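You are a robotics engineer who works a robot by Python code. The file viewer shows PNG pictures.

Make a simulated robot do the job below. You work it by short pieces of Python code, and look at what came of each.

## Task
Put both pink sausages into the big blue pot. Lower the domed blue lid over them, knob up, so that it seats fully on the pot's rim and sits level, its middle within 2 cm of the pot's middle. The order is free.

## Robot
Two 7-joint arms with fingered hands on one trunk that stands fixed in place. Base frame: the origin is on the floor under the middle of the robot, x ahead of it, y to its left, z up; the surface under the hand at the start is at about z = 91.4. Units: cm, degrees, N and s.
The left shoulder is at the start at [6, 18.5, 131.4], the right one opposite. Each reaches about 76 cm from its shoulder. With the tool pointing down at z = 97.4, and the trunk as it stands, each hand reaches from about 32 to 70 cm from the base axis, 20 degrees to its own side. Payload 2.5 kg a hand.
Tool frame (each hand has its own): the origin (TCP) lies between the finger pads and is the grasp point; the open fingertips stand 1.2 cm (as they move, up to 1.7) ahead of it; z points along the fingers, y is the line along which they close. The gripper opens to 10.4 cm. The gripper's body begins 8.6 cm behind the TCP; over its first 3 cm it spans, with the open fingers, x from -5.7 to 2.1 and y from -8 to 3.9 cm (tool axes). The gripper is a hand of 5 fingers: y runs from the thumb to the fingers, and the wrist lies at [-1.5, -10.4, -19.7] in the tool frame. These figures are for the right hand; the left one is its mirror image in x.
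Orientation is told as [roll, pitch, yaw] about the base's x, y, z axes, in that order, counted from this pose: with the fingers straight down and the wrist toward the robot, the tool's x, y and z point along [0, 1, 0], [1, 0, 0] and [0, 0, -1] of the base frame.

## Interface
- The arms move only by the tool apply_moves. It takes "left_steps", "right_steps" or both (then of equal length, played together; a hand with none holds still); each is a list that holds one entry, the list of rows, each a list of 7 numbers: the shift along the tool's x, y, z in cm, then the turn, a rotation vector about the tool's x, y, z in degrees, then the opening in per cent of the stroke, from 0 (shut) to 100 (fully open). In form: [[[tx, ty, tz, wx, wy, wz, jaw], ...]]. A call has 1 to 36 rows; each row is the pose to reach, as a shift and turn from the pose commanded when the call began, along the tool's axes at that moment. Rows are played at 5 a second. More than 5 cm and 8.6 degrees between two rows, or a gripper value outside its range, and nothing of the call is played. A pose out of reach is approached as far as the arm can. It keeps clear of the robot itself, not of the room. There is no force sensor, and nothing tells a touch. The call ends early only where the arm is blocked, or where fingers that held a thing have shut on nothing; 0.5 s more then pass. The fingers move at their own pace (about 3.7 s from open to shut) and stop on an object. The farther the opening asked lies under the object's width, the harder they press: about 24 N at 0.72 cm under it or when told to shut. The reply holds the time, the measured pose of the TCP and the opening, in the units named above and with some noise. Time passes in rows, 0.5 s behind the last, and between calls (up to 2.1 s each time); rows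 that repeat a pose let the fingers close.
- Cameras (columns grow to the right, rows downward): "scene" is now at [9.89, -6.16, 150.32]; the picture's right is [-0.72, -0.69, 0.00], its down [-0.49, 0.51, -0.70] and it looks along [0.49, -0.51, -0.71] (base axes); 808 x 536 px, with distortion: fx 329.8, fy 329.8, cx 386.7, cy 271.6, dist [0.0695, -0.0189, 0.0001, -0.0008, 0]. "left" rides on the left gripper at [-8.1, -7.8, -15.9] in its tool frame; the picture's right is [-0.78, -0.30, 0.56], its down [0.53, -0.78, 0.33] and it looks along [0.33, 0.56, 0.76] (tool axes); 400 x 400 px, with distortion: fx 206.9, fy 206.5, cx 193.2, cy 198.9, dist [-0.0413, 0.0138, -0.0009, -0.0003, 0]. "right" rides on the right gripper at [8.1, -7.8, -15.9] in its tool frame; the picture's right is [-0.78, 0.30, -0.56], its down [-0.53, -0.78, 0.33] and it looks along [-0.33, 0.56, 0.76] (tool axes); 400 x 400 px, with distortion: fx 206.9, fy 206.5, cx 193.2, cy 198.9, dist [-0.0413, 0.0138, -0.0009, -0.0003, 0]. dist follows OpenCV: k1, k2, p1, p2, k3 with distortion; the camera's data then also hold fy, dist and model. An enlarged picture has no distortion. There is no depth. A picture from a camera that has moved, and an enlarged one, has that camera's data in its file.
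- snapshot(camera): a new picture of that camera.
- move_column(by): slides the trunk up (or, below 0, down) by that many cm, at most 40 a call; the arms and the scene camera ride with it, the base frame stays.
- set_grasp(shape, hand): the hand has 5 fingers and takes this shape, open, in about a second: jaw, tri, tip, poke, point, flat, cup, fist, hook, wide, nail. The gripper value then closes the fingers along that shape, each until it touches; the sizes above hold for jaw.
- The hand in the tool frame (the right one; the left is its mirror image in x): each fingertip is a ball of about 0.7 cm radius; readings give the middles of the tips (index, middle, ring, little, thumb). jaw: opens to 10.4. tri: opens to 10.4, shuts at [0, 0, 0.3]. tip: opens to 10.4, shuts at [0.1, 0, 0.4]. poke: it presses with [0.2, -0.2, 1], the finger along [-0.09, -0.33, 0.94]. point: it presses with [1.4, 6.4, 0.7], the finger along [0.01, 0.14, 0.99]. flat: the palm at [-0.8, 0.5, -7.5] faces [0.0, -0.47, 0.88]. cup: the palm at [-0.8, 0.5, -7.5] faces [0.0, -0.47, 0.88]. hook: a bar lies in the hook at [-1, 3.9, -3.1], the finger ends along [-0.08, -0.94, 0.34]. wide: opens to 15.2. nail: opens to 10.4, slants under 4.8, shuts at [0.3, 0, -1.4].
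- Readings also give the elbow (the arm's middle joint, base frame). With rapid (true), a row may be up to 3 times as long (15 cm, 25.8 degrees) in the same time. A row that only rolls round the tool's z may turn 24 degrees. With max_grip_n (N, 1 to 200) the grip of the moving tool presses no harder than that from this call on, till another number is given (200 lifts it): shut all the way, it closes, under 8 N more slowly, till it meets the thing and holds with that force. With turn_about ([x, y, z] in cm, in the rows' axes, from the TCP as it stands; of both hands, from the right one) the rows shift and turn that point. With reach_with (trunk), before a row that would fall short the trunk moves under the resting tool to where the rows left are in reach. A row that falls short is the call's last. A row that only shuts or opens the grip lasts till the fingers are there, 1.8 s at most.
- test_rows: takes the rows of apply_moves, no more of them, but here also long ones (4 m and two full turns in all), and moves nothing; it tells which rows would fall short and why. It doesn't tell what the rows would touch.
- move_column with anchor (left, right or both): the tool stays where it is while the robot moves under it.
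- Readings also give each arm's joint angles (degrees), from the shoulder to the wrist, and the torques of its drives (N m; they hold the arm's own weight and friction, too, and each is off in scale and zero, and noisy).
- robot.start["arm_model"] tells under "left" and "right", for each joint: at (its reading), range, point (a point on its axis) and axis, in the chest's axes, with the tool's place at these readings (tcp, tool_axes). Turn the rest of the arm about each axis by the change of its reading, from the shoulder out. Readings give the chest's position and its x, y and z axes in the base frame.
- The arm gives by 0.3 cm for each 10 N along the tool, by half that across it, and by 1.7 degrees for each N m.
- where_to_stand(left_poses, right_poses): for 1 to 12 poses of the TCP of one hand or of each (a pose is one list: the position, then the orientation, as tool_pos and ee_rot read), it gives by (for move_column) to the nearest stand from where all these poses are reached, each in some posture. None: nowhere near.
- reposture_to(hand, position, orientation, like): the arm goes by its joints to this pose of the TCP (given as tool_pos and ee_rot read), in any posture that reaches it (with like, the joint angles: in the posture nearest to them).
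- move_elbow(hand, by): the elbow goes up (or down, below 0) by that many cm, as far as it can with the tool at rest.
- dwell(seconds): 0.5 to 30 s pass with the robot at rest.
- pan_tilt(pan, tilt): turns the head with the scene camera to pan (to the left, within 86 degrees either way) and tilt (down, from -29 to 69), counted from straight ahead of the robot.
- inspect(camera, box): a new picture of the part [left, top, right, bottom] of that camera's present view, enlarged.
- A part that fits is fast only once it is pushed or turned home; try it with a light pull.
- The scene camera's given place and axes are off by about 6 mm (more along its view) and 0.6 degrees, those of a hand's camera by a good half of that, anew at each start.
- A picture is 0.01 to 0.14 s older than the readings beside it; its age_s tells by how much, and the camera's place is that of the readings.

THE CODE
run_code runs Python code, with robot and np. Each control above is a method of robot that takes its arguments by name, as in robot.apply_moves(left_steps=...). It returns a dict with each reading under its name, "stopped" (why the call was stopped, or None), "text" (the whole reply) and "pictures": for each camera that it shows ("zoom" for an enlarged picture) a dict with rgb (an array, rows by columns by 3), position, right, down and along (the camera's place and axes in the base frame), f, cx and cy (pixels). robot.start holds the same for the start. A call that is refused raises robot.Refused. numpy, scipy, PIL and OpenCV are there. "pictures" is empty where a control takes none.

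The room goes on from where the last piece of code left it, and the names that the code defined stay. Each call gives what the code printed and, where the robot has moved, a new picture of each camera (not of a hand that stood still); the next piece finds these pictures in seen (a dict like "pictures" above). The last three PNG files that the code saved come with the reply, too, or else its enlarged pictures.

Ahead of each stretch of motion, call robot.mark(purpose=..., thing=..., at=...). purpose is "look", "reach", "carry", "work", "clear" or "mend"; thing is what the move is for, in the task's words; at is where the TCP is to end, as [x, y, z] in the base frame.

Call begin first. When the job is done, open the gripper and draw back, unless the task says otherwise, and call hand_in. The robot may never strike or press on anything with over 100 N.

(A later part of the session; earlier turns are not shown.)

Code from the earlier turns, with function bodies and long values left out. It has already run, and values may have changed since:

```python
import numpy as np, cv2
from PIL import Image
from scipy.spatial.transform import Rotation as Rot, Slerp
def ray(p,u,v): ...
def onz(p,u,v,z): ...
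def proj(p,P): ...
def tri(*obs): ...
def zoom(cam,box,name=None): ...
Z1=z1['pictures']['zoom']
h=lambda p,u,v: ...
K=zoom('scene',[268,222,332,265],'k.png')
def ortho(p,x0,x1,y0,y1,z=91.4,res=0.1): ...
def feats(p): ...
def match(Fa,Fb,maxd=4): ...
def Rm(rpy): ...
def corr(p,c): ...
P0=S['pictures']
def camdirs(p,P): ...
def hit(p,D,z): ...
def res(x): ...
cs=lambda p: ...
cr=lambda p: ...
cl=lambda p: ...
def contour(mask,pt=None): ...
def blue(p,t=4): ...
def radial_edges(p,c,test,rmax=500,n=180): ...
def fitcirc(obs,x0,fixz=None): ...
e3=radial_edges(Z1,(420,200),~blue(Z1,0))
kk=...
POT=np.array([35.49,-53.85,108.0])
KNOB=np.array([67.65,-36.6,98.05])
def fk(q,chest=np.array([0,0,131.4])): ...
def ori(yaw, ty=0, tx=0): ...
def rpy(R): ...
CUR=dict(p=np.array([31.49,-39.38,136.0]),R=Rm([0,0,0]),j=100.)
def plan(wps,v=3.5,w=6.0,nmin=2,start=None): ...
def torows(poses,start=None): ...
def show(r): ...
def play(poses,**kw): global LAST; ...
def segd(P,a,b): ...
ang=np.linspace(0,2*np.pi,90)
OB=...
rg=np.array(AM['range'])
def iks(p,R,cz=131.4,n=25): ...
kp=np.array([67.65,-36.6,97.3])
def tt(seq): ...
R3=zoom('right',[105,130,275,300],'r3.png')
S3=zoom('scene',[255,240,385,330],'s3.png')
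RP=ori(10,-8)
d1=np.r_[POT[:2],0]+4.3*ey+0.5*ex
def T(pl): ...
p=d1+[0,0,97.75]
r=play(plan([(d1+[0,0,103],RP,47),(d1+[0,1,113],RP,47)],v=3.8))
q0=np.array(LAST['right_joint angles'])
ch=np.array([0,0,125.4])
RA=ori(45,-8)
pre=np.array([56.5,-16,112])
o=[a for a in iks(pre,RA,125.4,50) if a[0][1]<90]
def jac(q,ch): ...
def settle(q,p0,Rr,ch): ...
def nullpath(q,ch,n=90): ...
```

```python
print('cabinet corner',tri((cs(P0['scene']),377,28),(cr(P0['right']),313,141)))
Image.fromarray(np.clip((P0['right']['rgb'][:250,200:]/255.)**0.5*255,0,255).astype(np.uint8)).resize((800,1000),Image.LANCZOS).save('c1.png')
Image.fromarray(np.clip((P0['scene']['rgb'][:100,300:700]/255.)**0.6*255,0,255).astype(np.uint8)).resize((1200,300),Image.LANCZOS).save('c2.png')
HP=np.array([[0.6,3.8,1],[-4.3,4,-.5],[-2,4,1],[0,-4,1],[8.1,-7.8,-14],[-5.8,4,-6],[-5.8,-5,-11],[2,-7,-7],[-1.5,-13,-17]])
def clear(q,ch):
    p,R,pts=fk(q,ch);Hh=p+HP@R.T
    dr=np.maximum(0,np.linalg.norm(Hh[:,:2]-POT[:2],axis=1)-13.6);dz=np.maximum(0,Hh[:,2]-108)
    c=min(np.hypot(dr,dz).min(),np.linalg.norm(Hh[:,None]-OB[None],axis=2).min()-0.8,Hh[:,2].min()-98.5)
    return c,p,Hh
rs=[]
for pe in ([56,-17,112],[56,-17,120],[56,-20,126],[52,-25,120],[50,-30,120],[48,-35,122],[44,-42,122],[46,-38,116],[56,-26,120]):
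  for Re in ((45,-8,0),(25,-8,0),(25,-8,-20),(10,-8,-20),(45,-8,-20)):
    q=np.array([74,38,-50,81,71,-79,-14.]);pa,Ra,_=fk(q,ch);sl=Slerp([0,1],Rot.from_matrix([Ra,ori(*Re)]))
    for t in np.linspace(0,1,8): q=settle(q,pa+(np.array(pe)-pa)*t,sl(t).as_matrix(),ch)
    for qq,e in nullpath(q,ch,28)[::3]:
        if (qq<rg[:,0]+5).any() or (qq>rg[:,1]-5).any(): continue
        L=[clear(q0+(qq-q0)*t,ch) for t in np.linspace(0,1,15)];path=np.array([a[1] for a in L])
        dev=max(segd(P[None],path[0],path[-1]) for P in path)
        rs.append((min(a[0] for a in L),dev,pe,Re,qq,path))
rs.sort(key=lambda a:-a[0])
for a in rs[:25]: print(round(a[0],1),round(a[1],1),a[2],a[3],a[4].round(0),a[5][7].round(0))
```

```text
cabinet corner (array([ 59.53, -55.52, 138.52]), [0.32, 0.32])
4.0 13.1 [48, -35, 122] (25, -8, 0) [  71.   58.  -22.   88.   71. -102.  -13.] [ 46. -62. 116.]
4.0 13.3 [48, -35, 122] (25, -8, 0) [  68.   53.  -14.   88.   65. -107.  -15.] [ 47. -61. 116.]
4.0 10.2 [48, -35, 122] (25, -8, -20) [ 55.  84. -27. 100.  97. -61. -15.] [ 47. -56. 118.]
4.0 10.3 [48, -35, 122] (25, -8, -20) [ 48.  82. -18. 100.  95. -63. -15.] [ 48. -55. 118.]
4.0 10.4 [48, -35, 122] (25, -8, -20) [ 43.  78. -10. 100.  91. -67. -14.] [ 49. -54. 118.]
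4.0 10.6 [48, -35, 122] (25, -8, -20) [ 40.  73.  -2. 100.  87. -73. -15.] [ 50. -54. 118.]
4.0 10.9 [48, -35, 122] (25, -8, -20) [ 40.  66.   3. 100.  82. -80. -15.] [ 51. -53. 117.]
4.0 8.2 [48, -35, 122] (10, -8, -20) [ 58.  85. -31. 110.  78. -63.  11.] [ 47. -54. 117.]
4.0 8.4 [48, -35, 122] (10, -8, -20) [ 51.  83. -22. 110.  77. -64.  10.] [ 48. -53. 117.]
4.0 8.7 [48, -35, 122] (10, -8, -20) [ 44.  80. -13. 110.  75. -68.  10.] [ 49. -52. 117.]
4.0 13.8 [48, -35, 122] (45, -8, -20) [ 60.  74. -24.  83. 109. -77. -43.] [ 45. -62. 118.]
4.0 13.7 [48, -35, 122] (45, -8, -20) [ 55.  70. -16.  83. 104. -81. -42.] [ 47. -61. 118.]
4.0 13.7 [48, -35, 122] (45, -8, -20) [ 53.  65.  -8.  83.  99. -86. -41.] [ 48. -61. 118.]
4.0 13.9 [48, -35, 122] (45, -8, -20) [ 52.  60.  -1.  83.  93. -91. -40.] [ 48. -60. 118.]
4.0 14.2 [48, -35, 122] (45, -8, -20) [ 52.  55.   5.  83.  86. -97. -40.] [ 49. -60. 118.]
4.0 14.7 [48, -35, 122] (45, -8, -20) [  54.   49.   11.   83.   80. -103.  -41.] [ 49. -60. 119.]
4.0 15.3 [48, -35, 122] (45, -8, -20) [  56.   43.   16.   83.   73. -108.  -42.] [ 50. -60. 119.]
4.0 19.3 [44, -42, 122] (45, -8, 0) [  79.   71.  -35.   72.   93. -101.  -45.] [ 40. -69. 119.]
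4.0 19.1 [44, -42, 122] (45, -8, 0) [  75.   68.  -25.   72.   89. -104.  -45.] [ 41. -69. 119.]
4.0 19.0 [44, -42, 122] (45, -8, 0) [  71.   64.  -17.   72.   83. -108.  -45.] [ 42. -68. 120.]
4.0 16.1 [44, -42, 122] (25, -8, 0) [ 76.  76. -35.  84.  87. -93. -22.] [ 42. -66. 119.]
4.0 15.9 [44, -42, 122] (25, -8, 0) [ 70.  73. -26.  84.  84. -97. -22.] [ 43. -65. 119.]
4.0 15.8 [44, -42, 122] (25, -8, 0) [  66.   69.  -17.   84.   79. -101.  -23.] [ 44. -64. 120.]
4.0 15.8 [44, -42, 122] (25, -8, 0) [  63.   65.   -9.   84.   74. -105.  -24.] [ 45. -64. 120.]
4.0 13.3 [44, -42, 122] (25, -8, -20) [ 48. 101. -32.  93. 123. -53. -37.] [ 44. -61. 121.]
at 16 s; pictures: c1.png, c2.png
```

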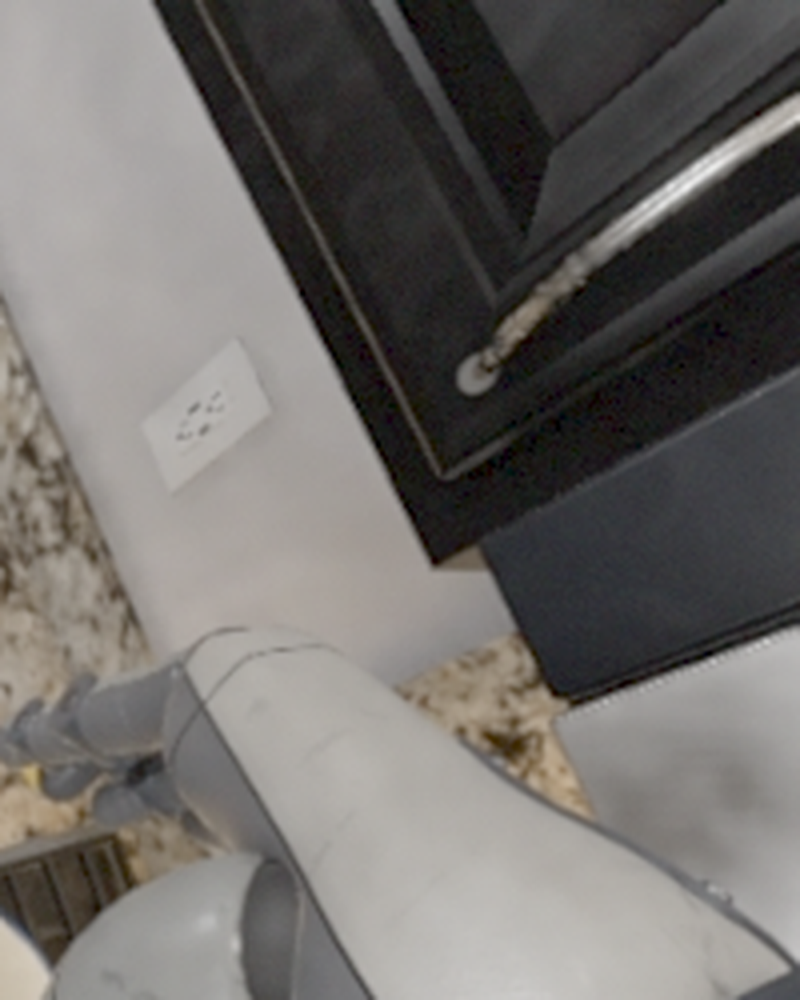

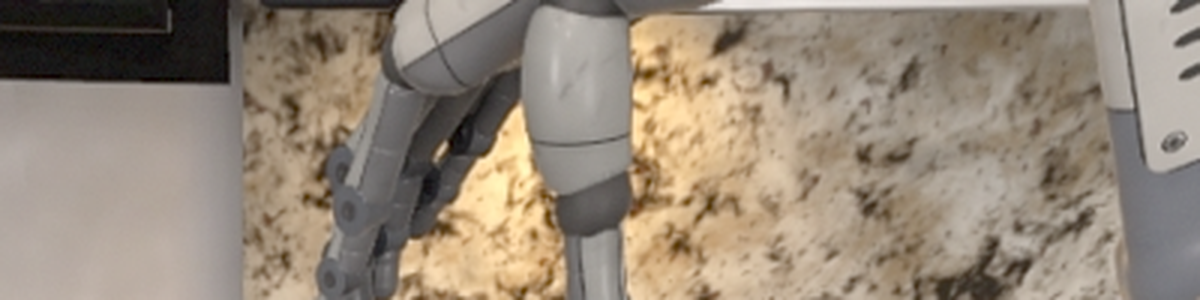

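```python
seen_=set()
for a in sorted([a for a in rs if a[0]>3.0 and a[4][1]<70 and a[4][5]>-95],key=lambda a:(-a[2][1],a[1])):
    key=(tuple(a[2]),a[3])
    if key in seen_: continue
    seen_.add(key);print(round(a[0],1),round(a[1],1),a[2],a[3],a[4].round(0),a[5][[3,7,11]].round(0).tolist())
```

```text
3.5 9.4 [48, -35, 122] (10, -8, -20) [ 39.  68.   0. 110.  68. -79.   6.] [[46.0, -52.0, 114.0], [51.0, -51.0, 116.0], [51.0, -43.0, 119.0]]
4.0 10.9 [48, -35, 122] (25, -8, -20) [ 40.  66.   3. 100.  82. -80. -15.] [[47.0, -54.0, 115.0], [51.0, -53.0, 117.0], [51.0, -45.0, 118.0]]
3.4 13.1 [48, -35, 122] (25, -8, 0) [ 80.  65. -39.  88.  80. -94. -11.] [[43.0, -60.0, 117.0], [45.0, -63.0, 115.0], [49.0, -49.0, 115.0]]
4.0 13.7 [48, -35, 122] (45, -8, -20) [ 53.  65.  -8.  83.  99. -86. -41.] [[46.0, -58.0, 118.0], [48.0, -61.0, 118.0], [49.0, -49.0, 116.0]]
3.2 11.2 [46, -38, 116] (25, -8, 0) [ 49.  66. -11.  94.  76. -92. -16.] [[45.0, -57.0, 115.0], [47.0, -59.0, 115.0], [48.0, -49.0, 113.0]]
3.2 12.5 [46, -38, 116] (45, -8, -20) [ 29.  65.  11.  85. 100. -84. -49.] [[48.0, -56.0, 116.0], [49.0, -58.0, 116.0], [48.0, -49.0, 113.0]]
at 16 s; pictures: none, as the robot has not moved
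```

```python
pA=np.array([59.0,-14.7,92.85])
robot.mark(purpose='reach',thing='pink sausage',at=pA.tolist())
Rv=ori(25,-8,-20);pv=np.array([48,-35,122.])
r=robot.reposture_to(hand='right',position=pv.tolist(),orientation=[float(a) for a in rpy(Rv)],like=[40,66,3,100,82,-80,-15]);show(r);LAST=r
CUR.update(p=pv,R=Rv)
if not r['stopped'] and np.linalg.norm(np.array(r['right_tool_pos'])-pv)<0.6:
    pl=plan([([56,-18,108],ori(42,-8,-4),47),([58.4,-14.1,99],RA,47)])
    t=T(pl+[(pA,RA,47)]);print(t)
    if 'every row' in t:
        r=play(pl)
        R6=zoom('right',[105,130,275,300],'r6.png')
```

```text
stopped None
clock 19.3
right_tool_pos [47.95, -35.06, 122.05]
right_ee_rot [-8.4, -19.9, 28.0]
right_grip_width 4.87
right_fingertips [[0.63, 3.13, 0.34], [-1.15, 3.11, 0.42], [-2.71, 3.22, 0.08], [-4.28, 3.42, -1.26], [0.01, -3.28, 0.33]]
right_joint angles [40.2, 70.8, -0.7, 100.0, 85.5, -74.9, -14.7]
right_joint torques [5.63, 6.59, 4.27, 0.79, 0.19, 0.96, 0.02]
right_elbow [13.08, -44.12, 119.91]
chest position [0.02, 0.02, 125.25]
every row is in reach
stopped None
clock 22.1
right_tool_pos [58.44, -14.15, 98.89]
right_ee_rot [-8.1, 0.0, 45.1]
right_grip_width 4.87
right_fingertips [[0.63, 3.13, 0.34], [-1.15, 3.11, 0.42], [-2.71, 3.22, 0.08], [-4.28, 3.42, -1.26], [0.01, -3.28, 0.33]]
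right_joint angles [55.0, 28.9, -41.4, 74.1, 56.7, -68.6, -21.9]
right_joint torques [10.47, 1.54, 3.4, 3.51, 0.06, 0.85, 0.1]
right_elbow [27.02, -30.13, 112.52]
chest position [0.02, 0.02, 125.26]
cmd [ 58.4 -14.1  99. ] [-8.  0. 45.]
at 22 s; pictures: scene, right, r6.png
```

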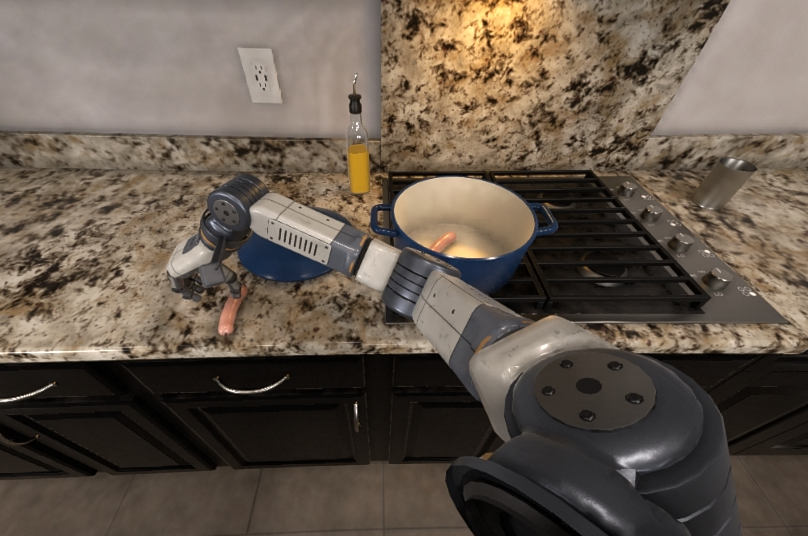

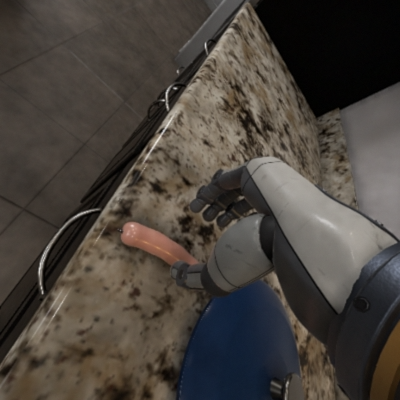

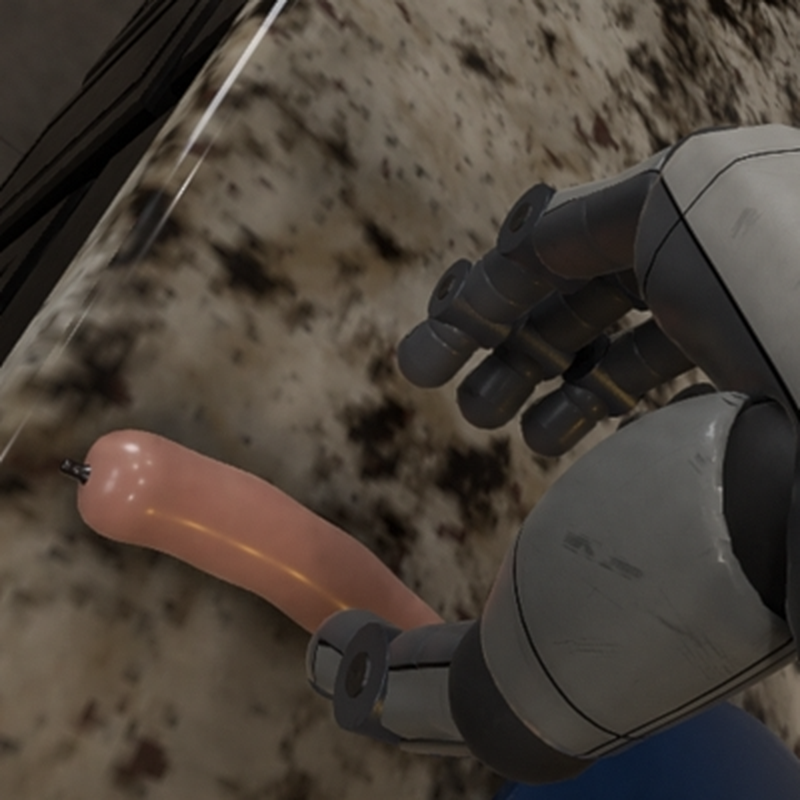

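```python
K2=zoom('right',[250,340,310,400],'k2.png')
print('A mid',onz(cr(R6),*h(0,290,555)[1:],92.85),'A near',tri((cs(Z1),207,480),h(cr(R6),68,467)))
pA=np.array([58.95,-14.75,92.9])
r=play(plan([(pA,RA,47)],v=2.2)+[(pA,RA,0)]*2,max_grip_n=10)
_=zoom('right',[105,130,275,300],'r7.png')
K3=zoom('right',[270,320,350,400],'k3.png')
```

```text
A mid [ 59.33 -15.23  92.85] A near (array([ 54.52, -11.67,  92.63]), [0.05, 0.05])
stopped None
clock 25.0
right_tool_pos [58.92, -14.86, 92.99]
right_ee_rot [-8.2, -0.1, 45.1]
right_grip_width 2.08
right_fingertips [[0.57, 1.58, 0.46], [-1.06, 1.64, 0.42], [-2.67, 1.28, 0.11], [-4.29, 1.29, -1.31], [0.12, -1.9, 0.3]]
right_joint angles [50.4, 27.0, -42.0, 66.7, 56.2, -60.2, -27.8]
right_joint torques [10.23, 1.71, 3.66, 3.53, 0.21, 0.71, 0.07]
right_elbow [25.68, -29.76, 110.95]
chest position [0.02, 0.02, 125.25]
cmd [ 58.95 -14.75  92.9 ] [-8.  0. 45.]
at 25 s; pictures: scene, right, k2.png, r7.png, k3.png
```

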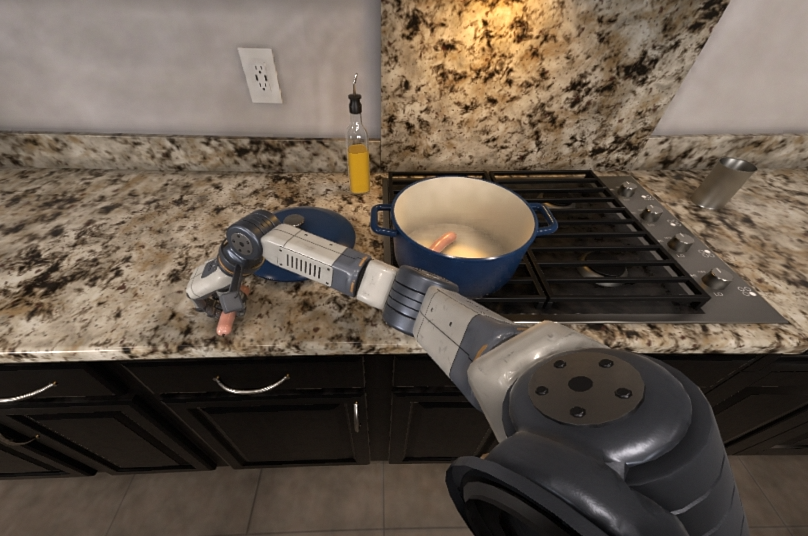

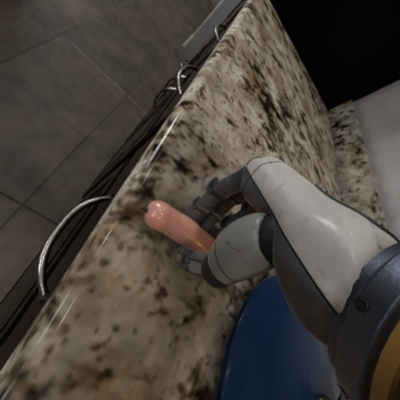

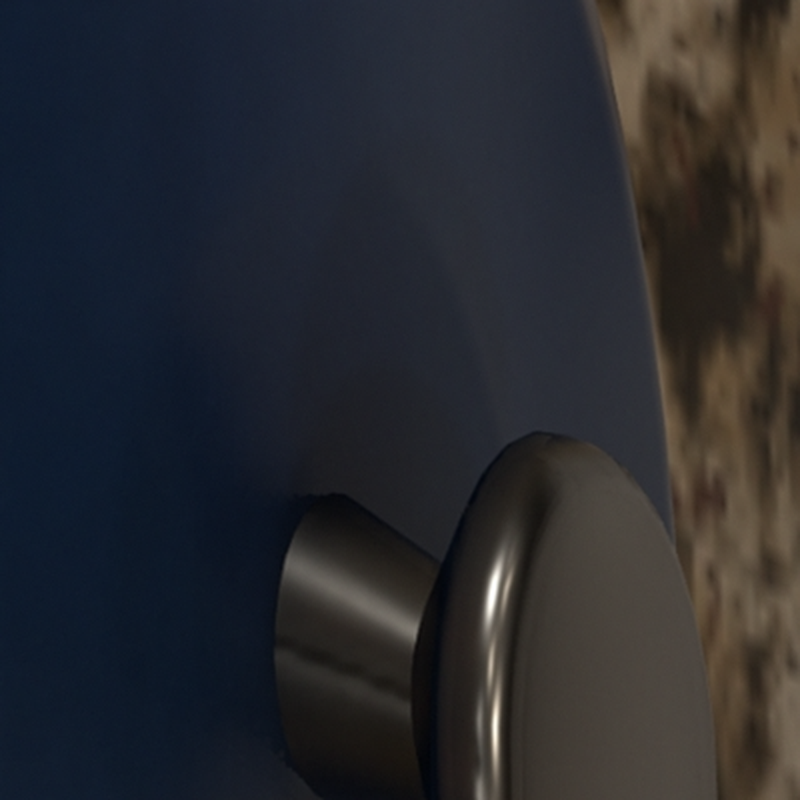

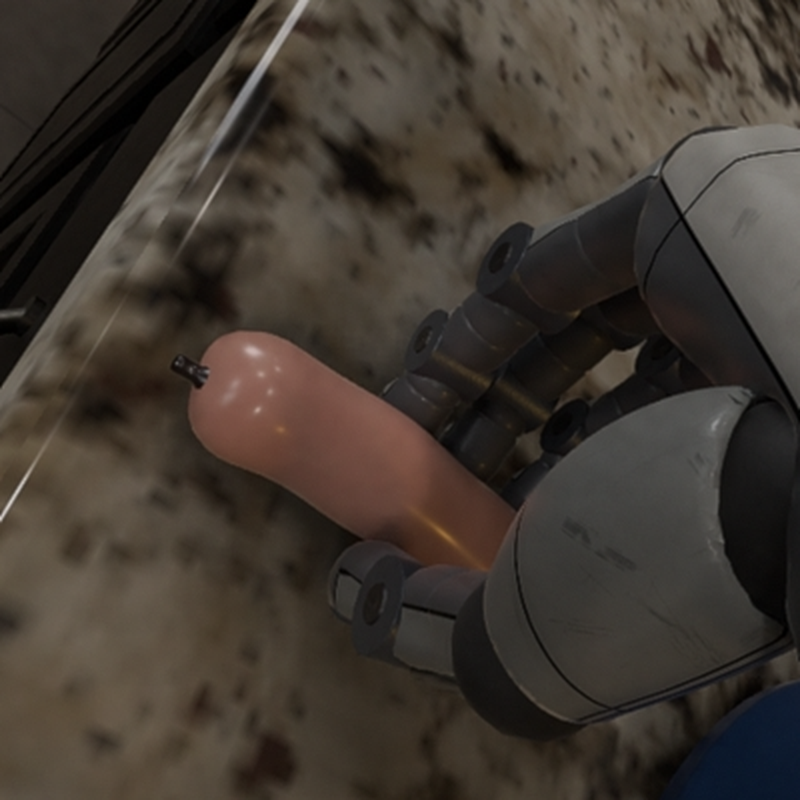

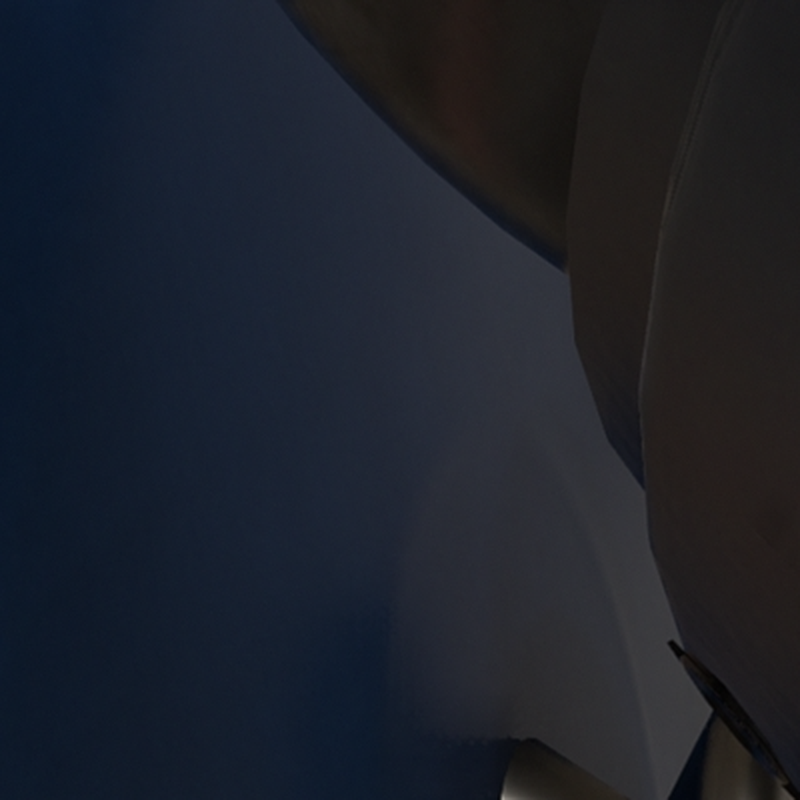

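```python
print('first sausage',onz(cs(seen['scene']),452,236,97.5))
RK=ori(-16,0,-12)
for a in [(10,-8,0),(10,-8,-8),(20,-8,-8),(0,-8,-8),(-10,-8,-5)]:
    R=ori(*a);ey=ori(a[0])[:,1];ex=np.array([-ey[1],ey[0],0])
    d2=np.r_[POT[:2],0]-1.3*ey+0.5*ex
    pl=plan([([58.6,-15,98],RA,0),([53,-25,111],ori(35,-8,-8),0),([43,-41,114.5],ori((a[0]+30)/2,-8,-10),0),(d2+[0,0,111],R,0)])
    print(a,len(pl),T(pl+[(d2+[0,0,97.8],R,0),(d2+[0,0,112],R,47),(np.array([50,-43,115.]),RK,70),(kp+[0,0,6],RK,70)]))
```

```text
first sausage [ 39.09 -58.38  97.5 ]
(10, -8, 0) 19 every row is in reach
(10, -8, -8) 19 every row is in reach
(20, -8, -8) 19 every row is in reach
(0, -8, -8) 19 every row is in reach
(-10, -8, -5) 19 every row is in reach
at 25 s; pictures: scene
```

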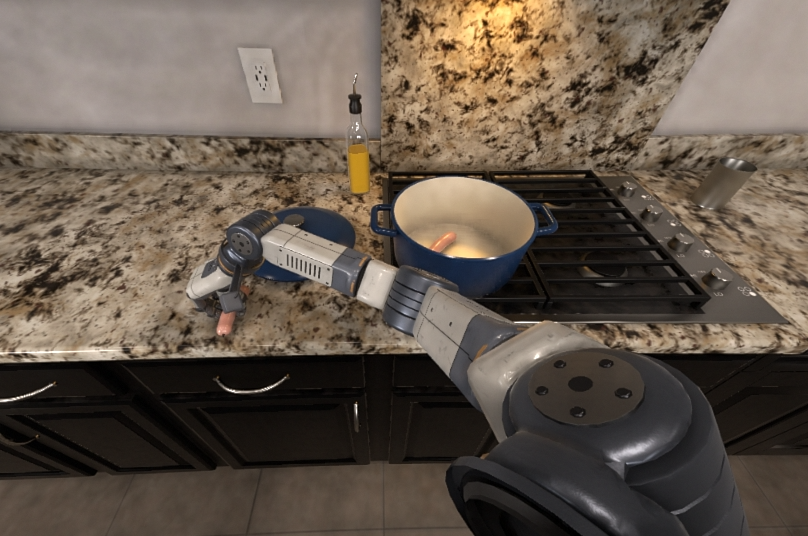

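```python
RP=ori(10,-8,0);ey=RP[:,1];ex=np.array([-ey[1],ey[0],0])
d2=np.r_[POT[:2],0]-1.3*ey+0.3*ex
pl=plan([([58.6,-15,98],RA,0),([53,-25,111],ori(35,-8,-8),0),([43,-41,114.5],ori(20,-8,-10),0),(d2+[0,0,110.5],RP,0),(d2+[0,0,104],RP,0)])
t=T(pl+[(d2+[0,0,97.8],RP,0),(d2+[0,0,112],RP,47),(np.array([50,-43,115.]),RK,70),(kp+[0,0,6],RK,70)]);print(t)
if 'every row' in t:
    robot.mark(purpose='carry',thing='pink sausage',at=(d2+[0,0,97.8]).tolist())
    r=play(pl)
    S8=zoom('scene',[370,120,570,310],'s8.png')
```

```text
every row is in reach
stopped None
clock 30.0
right_tool_pos [34.2, -53.76, 103.97]
right_ee_rot [-8.0, 0.2, 9.9]
right_grip_width 1.88
right_fingertips [[0.6, 1.51, 0.41], [-1.04, 1.48, 0.4], [-2.76, 1.13, -0.01], [-4.34, 1.22, -1.23], [0.01, -1.9, 0.23]]
right_joint angles [-10.7, 55.7, 50.7, 90.9, 67.6, -87.5, -37.9]
right_joint torques [3.17, 9.93, 3.56, 3.25, 0.37, 0.64, 0.13]
right_elbow [4.38, -41.82, 111.56]
chest position [0.02, 0.01, 125.24]
cmd [ 34.16 -53.78 104.  ] [-8.  0. 10.]
at 30 s; pictures: scene, right, s8.png
```

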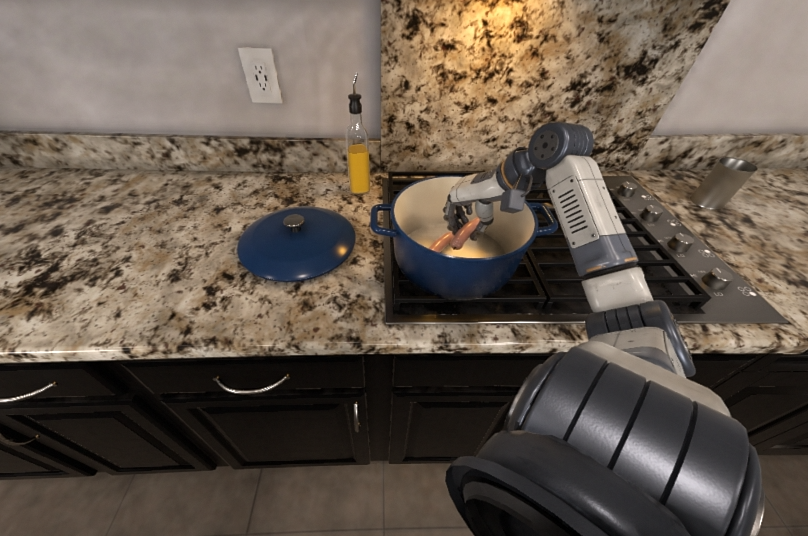

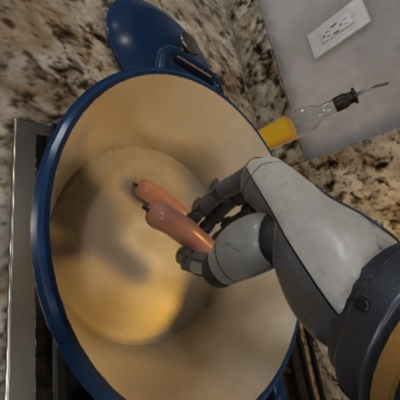

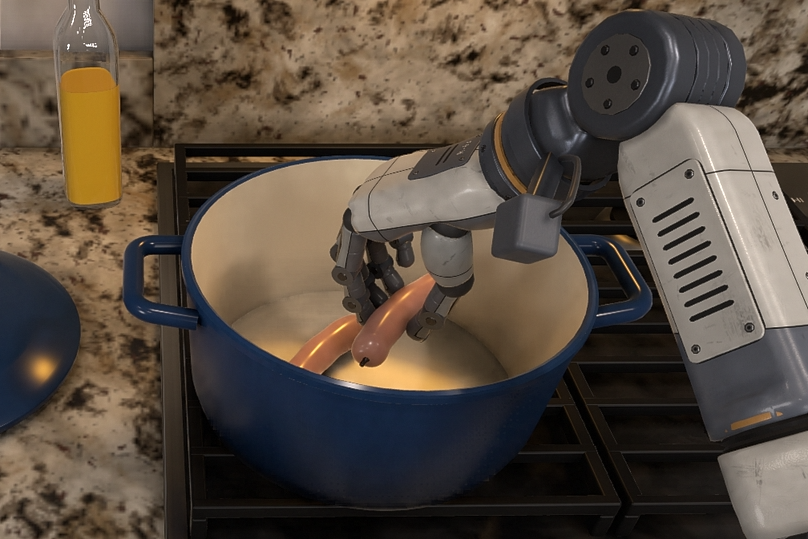

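```python
p=d2+[0,0,97.8]
r=play(plan([(p,RP,0)],v=2.2)+[(p,RP,38)])
p3=np.array([46.06,-24.79,101.92]);Rr=Rm([-11.8,0,43.1])
for nm,a,b in [('idx tip',(425,357),(248,435)),('DIP',(447,289),(207,437)),('PIP',(518,220),(172,407)),('thumb IP',(357,675),(468,418))]:
    P,e=tri(h(cr(R3),*a),(cs(S3),*b));print(nm,Rr.T@(P-p3),e)
# knob profile overlay
def ring(z,rad): return np.c_[KNOB[0]+rad*np.cos(ang),KNOB[1]+rad*np.sin(ang),z+0*ang]
for pic,c,nm,s in ((K2,cr,'k2.png',2),(K,cs,'k.png',1)):
    im=cv2.resize(np.clip((pic['rgb']/255.)**0.6*255,0,255).astype(np.uint8),None,fx=s,fy=s)
    for z,rad,col in ((95.65,1.2,(0,255,0)),(98.0,2.45,(255,0,0)),(98.4,2.1,(255,255,0))):
        cv2.polylines(im,[(proj(c(pic),ring(z,rad))*s).astype(np.int32)],True,col,1)
    Image.fromarray(im).save(nm)
```

```text
stopped None
clock 32.2
right_tool_pos [34.19, -53.79, 97.86]
right_ee_rot [-8.0, 0.2, 9.9]
right_grip_width 3.84
right_fingertips [[0.6, 2.59, 0.4], [-1.11, 2.69, 0.39], [-2.75, 2.68, -0.04], [-4.2, 2.91, -1.15], [-0.02, -2.82, 0.27]]
right_joint angles [-13.1, 49.6, 47.3, 88.6, 65.3, -79.5, -42.9]
right_joint torques [2.53, 9.35, 2.96, 3.34, 0.45, 0.62, 0.08]
right_elbow [3.67, -40.04, 109.39]
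chest position [0.05, 0.04, 125.35]
cmd [ 34.16 -53.78  97.8 ] [-8.  0. 10.]
idx tip [0.81 3.11 0.16] [0.03, 0.03]
DIP [ 1.52  3.92 -1.18] [0.01, 0.01]
PIP [ 1.78  4.28 -3.66] [0.02, 0.02]
thumb IP [ 0.2  -3.64 -0.22] [0.07, 0.07]
at 32 s; pictures: scene, right, k2.png, k.png
```

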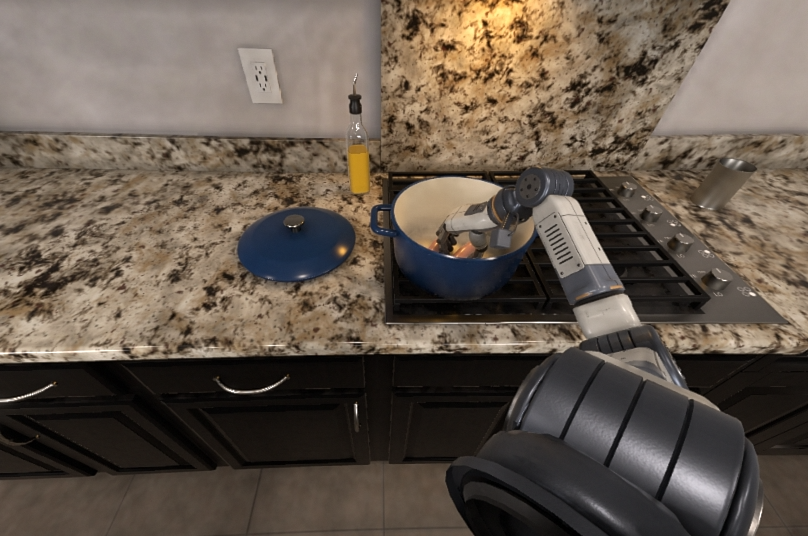

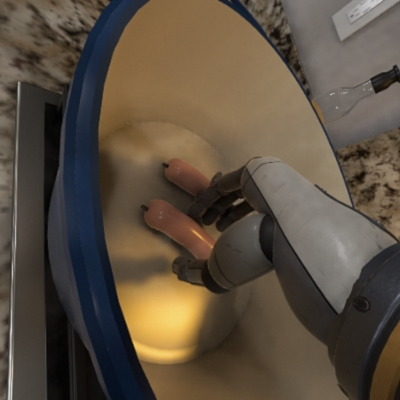

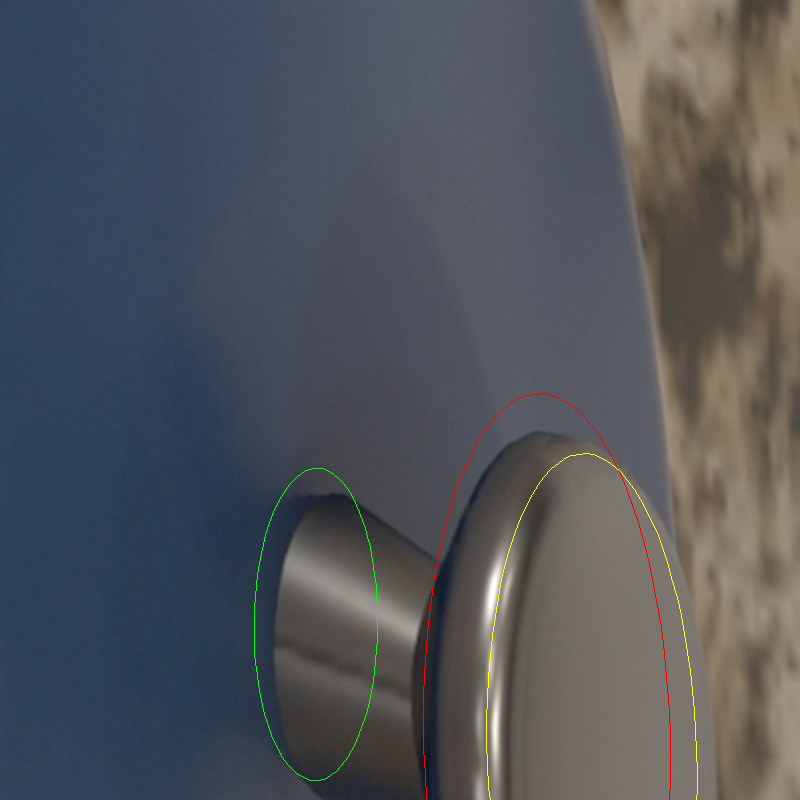

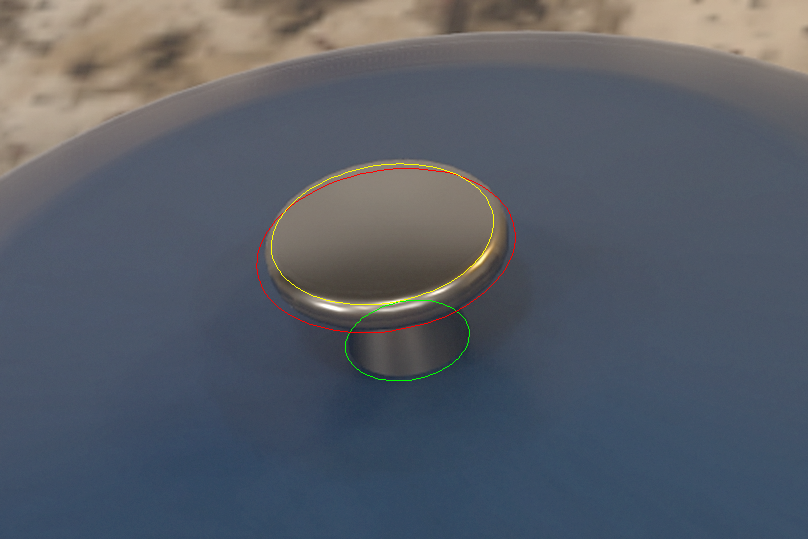

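```python
KNOB=np.array([67.6,-36.66,98.15])
RK=ori(-14,0,-10);Rf=ori(-14)
pK=np.r_[KNOB[:2],97.25]+0.28*Rf[:,1]+0.5*Rf[:,0]
pl=plan([(d2+[0,0,103],RP,38),(d2+[2.5,2,112],ori(6,-6,-3),45),([52,-42,114],ori(-8,-2,-10),60),(pK+[-2.5,0.3,9],RK,68),(pK+[-0.4,0.1,4.5],RK,68)])
t=T(pl+[(pK,RK,68),(pK+[-1,0,6],RK,0),(np.array([60,-38,117.]),RK,0),(np.array([35.8,-53.5,117]),RK,0),(np.array([35.8,-53.5,112.5]),RK,0)]);print(pK,len(pl),t)
if 'every row' in t:
    robot.mark(purpose='reach',thing='domed blue lid',at=pK.tolist())
    r=play(pl)
    R9=zoom('right',[130,160,270,300],'r9.png')
    S9=zoom('scene',[235,160,365,285],'s9.png')
    P9=zoom('scene',[368,170,560,305],'p9.png')
```

```text
[ 67.99 -36.24  97.25] 18 right hand would fall short: row 16, 17, 18, 19, 20, 22 (row 16: joint 1, 2 at its end (1 is at the shoulder); short by 0.7 cm and 0.0 degrees; another posture of the arm reaches the last pose; with reach_with the robot looks for a place from which the rows are in reach)
at 32 s; pictures: scene
```

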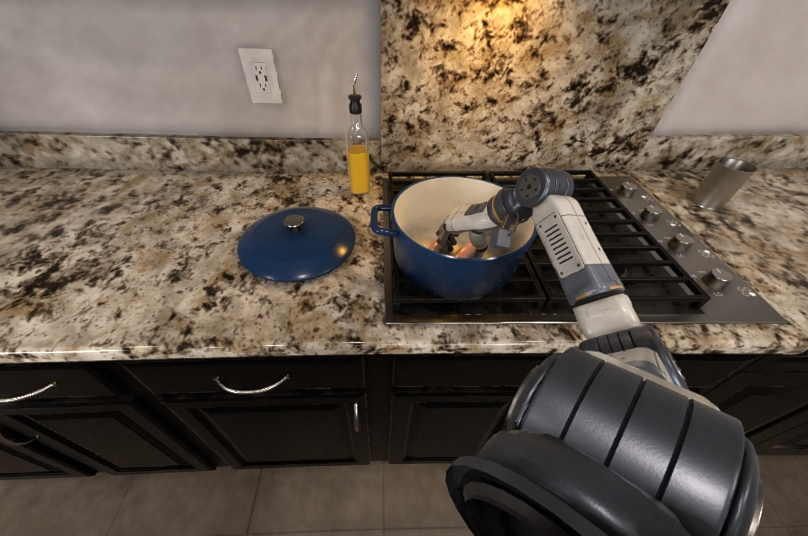

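```python
cands={}
for i,(a,b,c) in enumerate([((6,-6,-5),(0,-3,-15),(-10,0,-18)),((8,-8,-8),(4,-6,-20),(-8,0,-20)),((10,-4,-5),(10,0,-15),(0,0,-15)),((10,-8,0),(10,-8,0),(-14,0,-12))]):
    pl=plan([(d2+[1.5,0.5,104],ori(*a),38),(d2+[7,3,112],ori(*b),48),([54,-42,113],ori(*c),60),(pK+[-2.5,0.3,9],RK,68),(pK+[-0.4,0.1,4.5],RK,68)])
    cands[i]=pl
    print(i,len(pl),T(pl),'|',T(pl+[(pK,RK,68),(pK+[-1,0,6],RK,0),(np.array([60,-38,117.]),RK,0),(np.array([35.8,-53.5,117]),RK,0),(np.array([35.8,-53.5,112.5]),RK,0)]))
```

```text
0 17 every row is in reach | every row is in reach
1 17 every row is in reach | every row is in reach
2 17 every row is in reach | every row is in reach
3 17 every row is in reach | every row is in reach
at 32 s; pictures: scene
```

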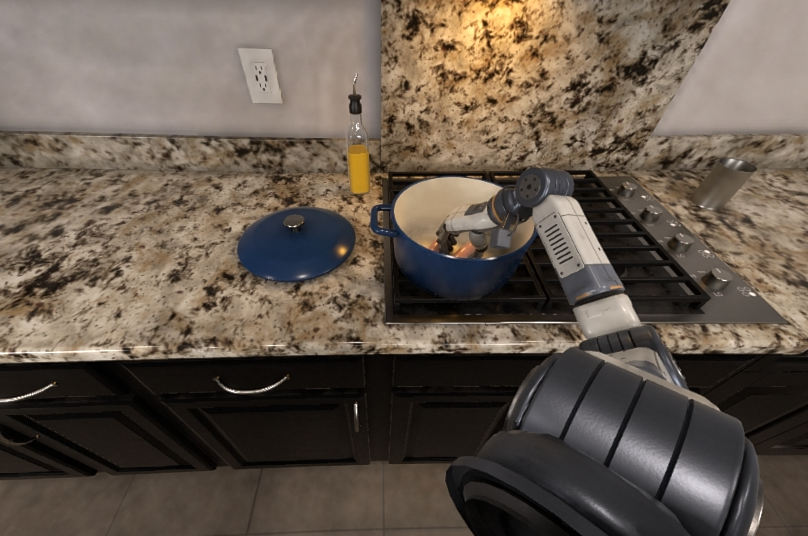

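```python
pl=cands[1]
HP2=np.array([[0.6,4.8,1],[-4.3,5,-.5],[-2,5,1],[0,-4.8,1],[8.1,-7.8,-14],[-5.8,5,-6],[2,-7,-7]])
cl_=[round(float(np.linalg.norm((p+HP2@R.T)[:,None]-OB[None],axis=2).min()),1) for p,R,j in pl];print(cl_)
if min(cl_)>2.2:
    robot.mark(purpose='reach',thing='domed blue lid',at=pK.tolist())
    r=play(pl)
    R9=zoom('right',[110,170,270,330],'r9.png')
    S9=zoom('scene',[235,160,365,285],'s9.png')
    L9=zoom('left',[310,50,400,160],'l9.png')
```

```text
[3.6, 4.6, 5.4, 5.9, 5.1, 5.0, 5.3, 3.7, 2.5, 4.1, 6.2, 8.9, 11.9, 14.5, 16.2, 16.4, 16.6]
stopped None
clock 36.0
right_tool_pos [67.58, -36.11, 101.53]
right_ee_rot [-0.2, -10.1, -13.8]
right_grip_width 7.23
right_fingertips [[0.64, 4.18, 0.46], [-1.13, 4.26, 0.4], [-2.86, 4.22, -0.02], [-4.17, 4.34, -1.2], [-0.02, -4.27, 0.33]]
right_joint angles [62.2, 28.4, -24.5, 43.7, 27.8, -54.7, 10.0]
right_joint torques [11.12, 3.09, 1.83, 4.5, -0.21, 0.83, 0.09]
right_elbow [28.35, -30.65, 115.95]
chest position [0.05, 0.04, 125.35]
cmd [ 67.59 -36.14 101.75] [  0. -10. -14.]
at 36 s; pictures: scene, right, r9.png, s9.png, l9.png
```

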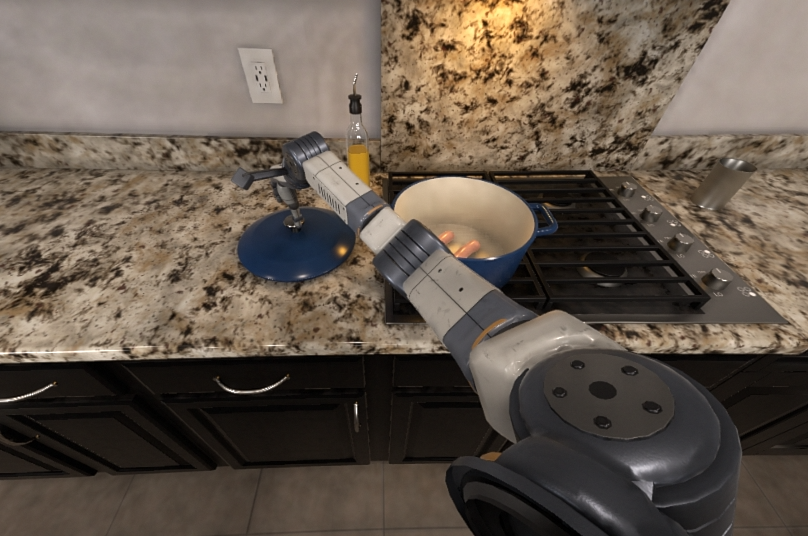

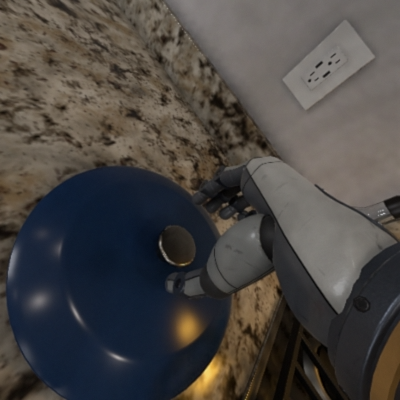

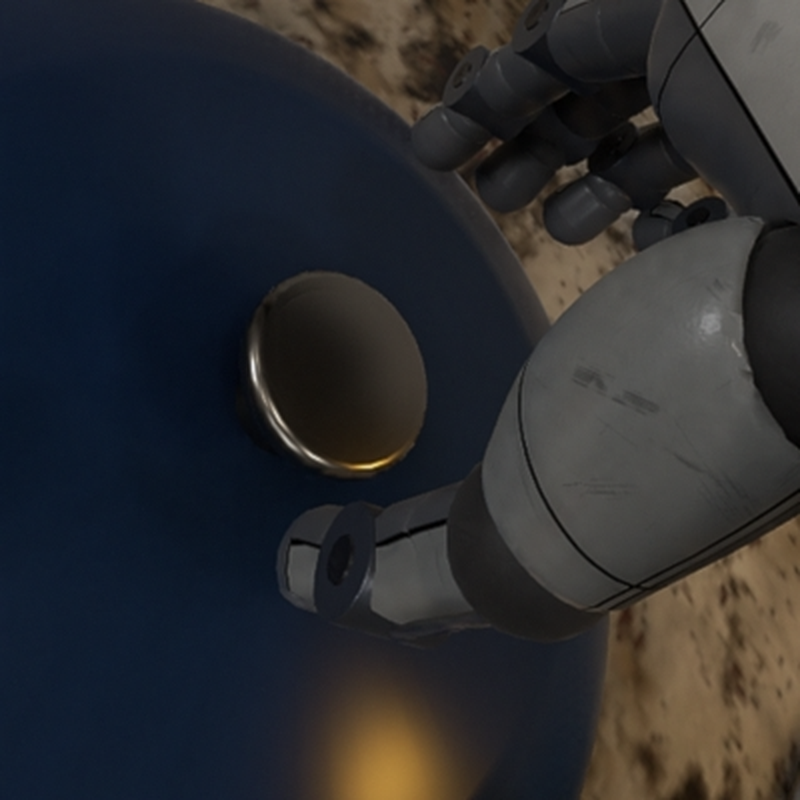

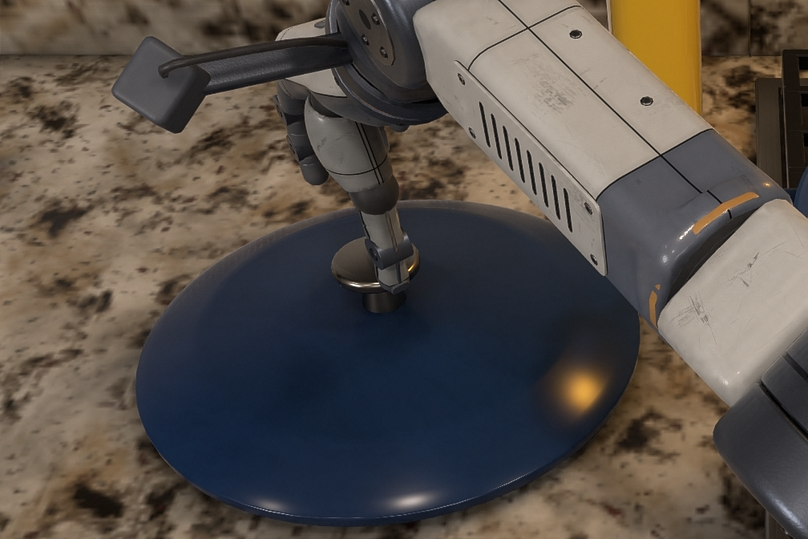

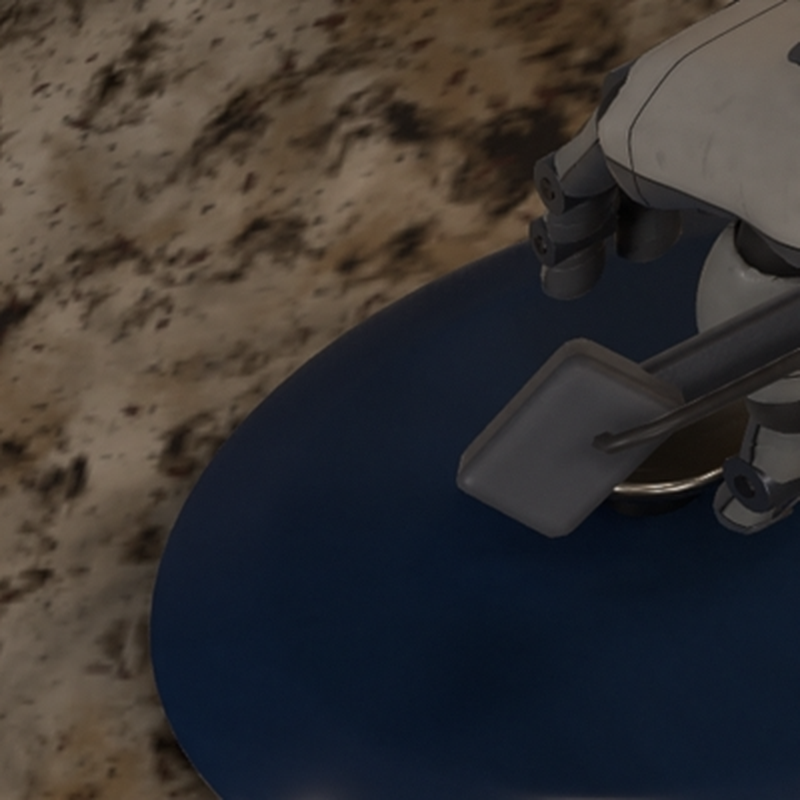

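```python
k9=(np.array([(318,271),(280,281),(255,312),(246,360),(258,410),(290,452),(330,474),(360,477),(395,462),(420,430),(427,385),(413,335),(385,296),(350,276)])-0.5)/2
print(fitcirc([(cs(K),kk),(cr(R9),k9)],[67.6,-36.6,98.1,2.3]))
print(fitcirc([(cr(R9),k9)],[67.6,-36.6,98.1,2.3],98.15))
print('thumb IP',RK.T@(tri(h(cr(R9),342,560),h(cl(L9),745,483))[0]-np.array(r['right_tool_pos'])))
print('idx DIP',RK.T@(tri(h(cr(R9),464,75),h(cl(L9),540,243))[0]-np.array(r['right_tool_pos'])))
R10=zoom('right',[0,155,245,400],'r10.png')
e10=radial_edges(R10,(150,220),~blue(R10,0))
print('lid',fitcirc([(cs(Z1),e3),(cr(R10),e10)],[67,-36,92.5,13.7]))
TQ0=np.array(r['right_joint torques'])
```

```text
(array([ 67.91, -36.78,  98.02,   2.36]), np.float64(0.04459664007972064))
(array([ 67.83, -36.7 ,  98.12,   2.32]), np.float64(0.023096698502187207))
thumb IP [ 0.8  -4.93 -2.07]
idx DIP [ 1.18  4.82 -0.95]
lid (array([ 67.88, -36.64,  92.34,  13.78]), np.float64(0.09388215531780908))
at 36 s; pictures: r10.png
```

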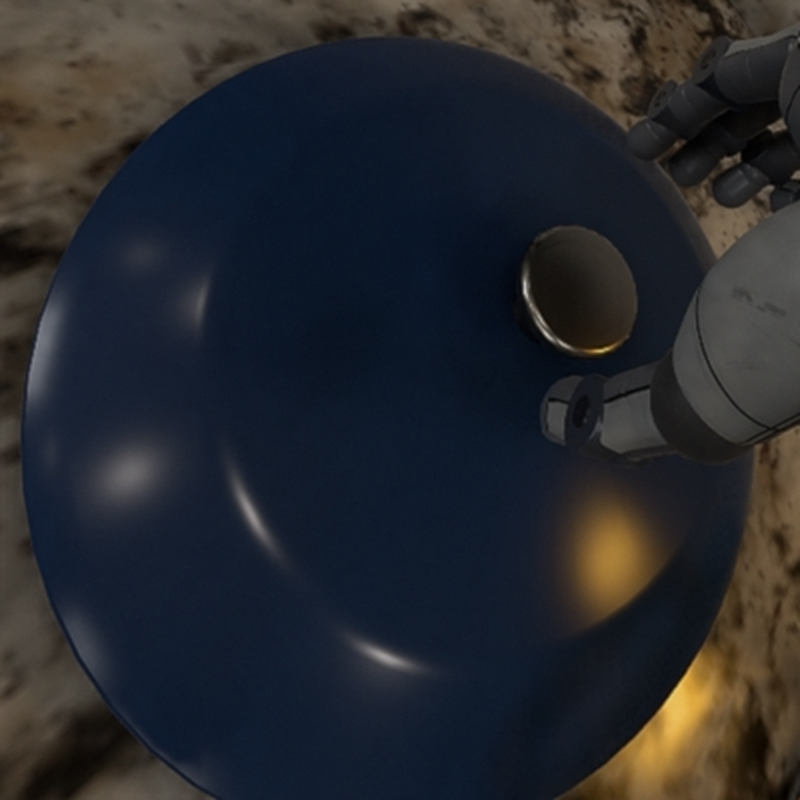

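```python
KNOB=np.array([67.82,-36.7,98.1])
pK=np.r_[KNOB[:2],97.35]+0.25*Rf[:,1]+0.45*Rf[:,0]
pl=plan([(pK,RK,58)],v=1.8)+[(pK,RK,0)]*2
t=T(pl);print(t)
if 'every row' in t:
    r=play(pl,max_grip_n=200)
    R11=zoom('right',[130,160,270,300],'r11.png')
    S11=zoom('scene',[265,195,325,240],'s11.png')
```

```text
every row is in reach
stopped None
clock 39.5
right_tool_pos [67.88, -36.13, 96.98]
right_ee_rot [-0.2, -9.8, -13.7]
right_grip_width 3.0
right_fingertips [[0.64, 2.07, 0.41], [-1.07, 2.4, 0.33], [-2.74, 1.91, -0.07], [-4.16, 2.17, -1.21], [0.06, -1.53, 0.14]]
right_joint angles [62.2, 25.1, -24.5, 32.5, 28.1, -45.4, 6.8]
right_joint torques [15.3, 3.86, 1.96, 6.2, -0.35, 2.05, 0.12]
right_elbow [29.0, -29.15, 115.41]
chest position [0.07, 0.04, 125.34]
cmd [ 68.17 -36.32  97.35] [  0. -10. -14.]
at 40 s; pictures: scene, right, r11.png, s11.png
```

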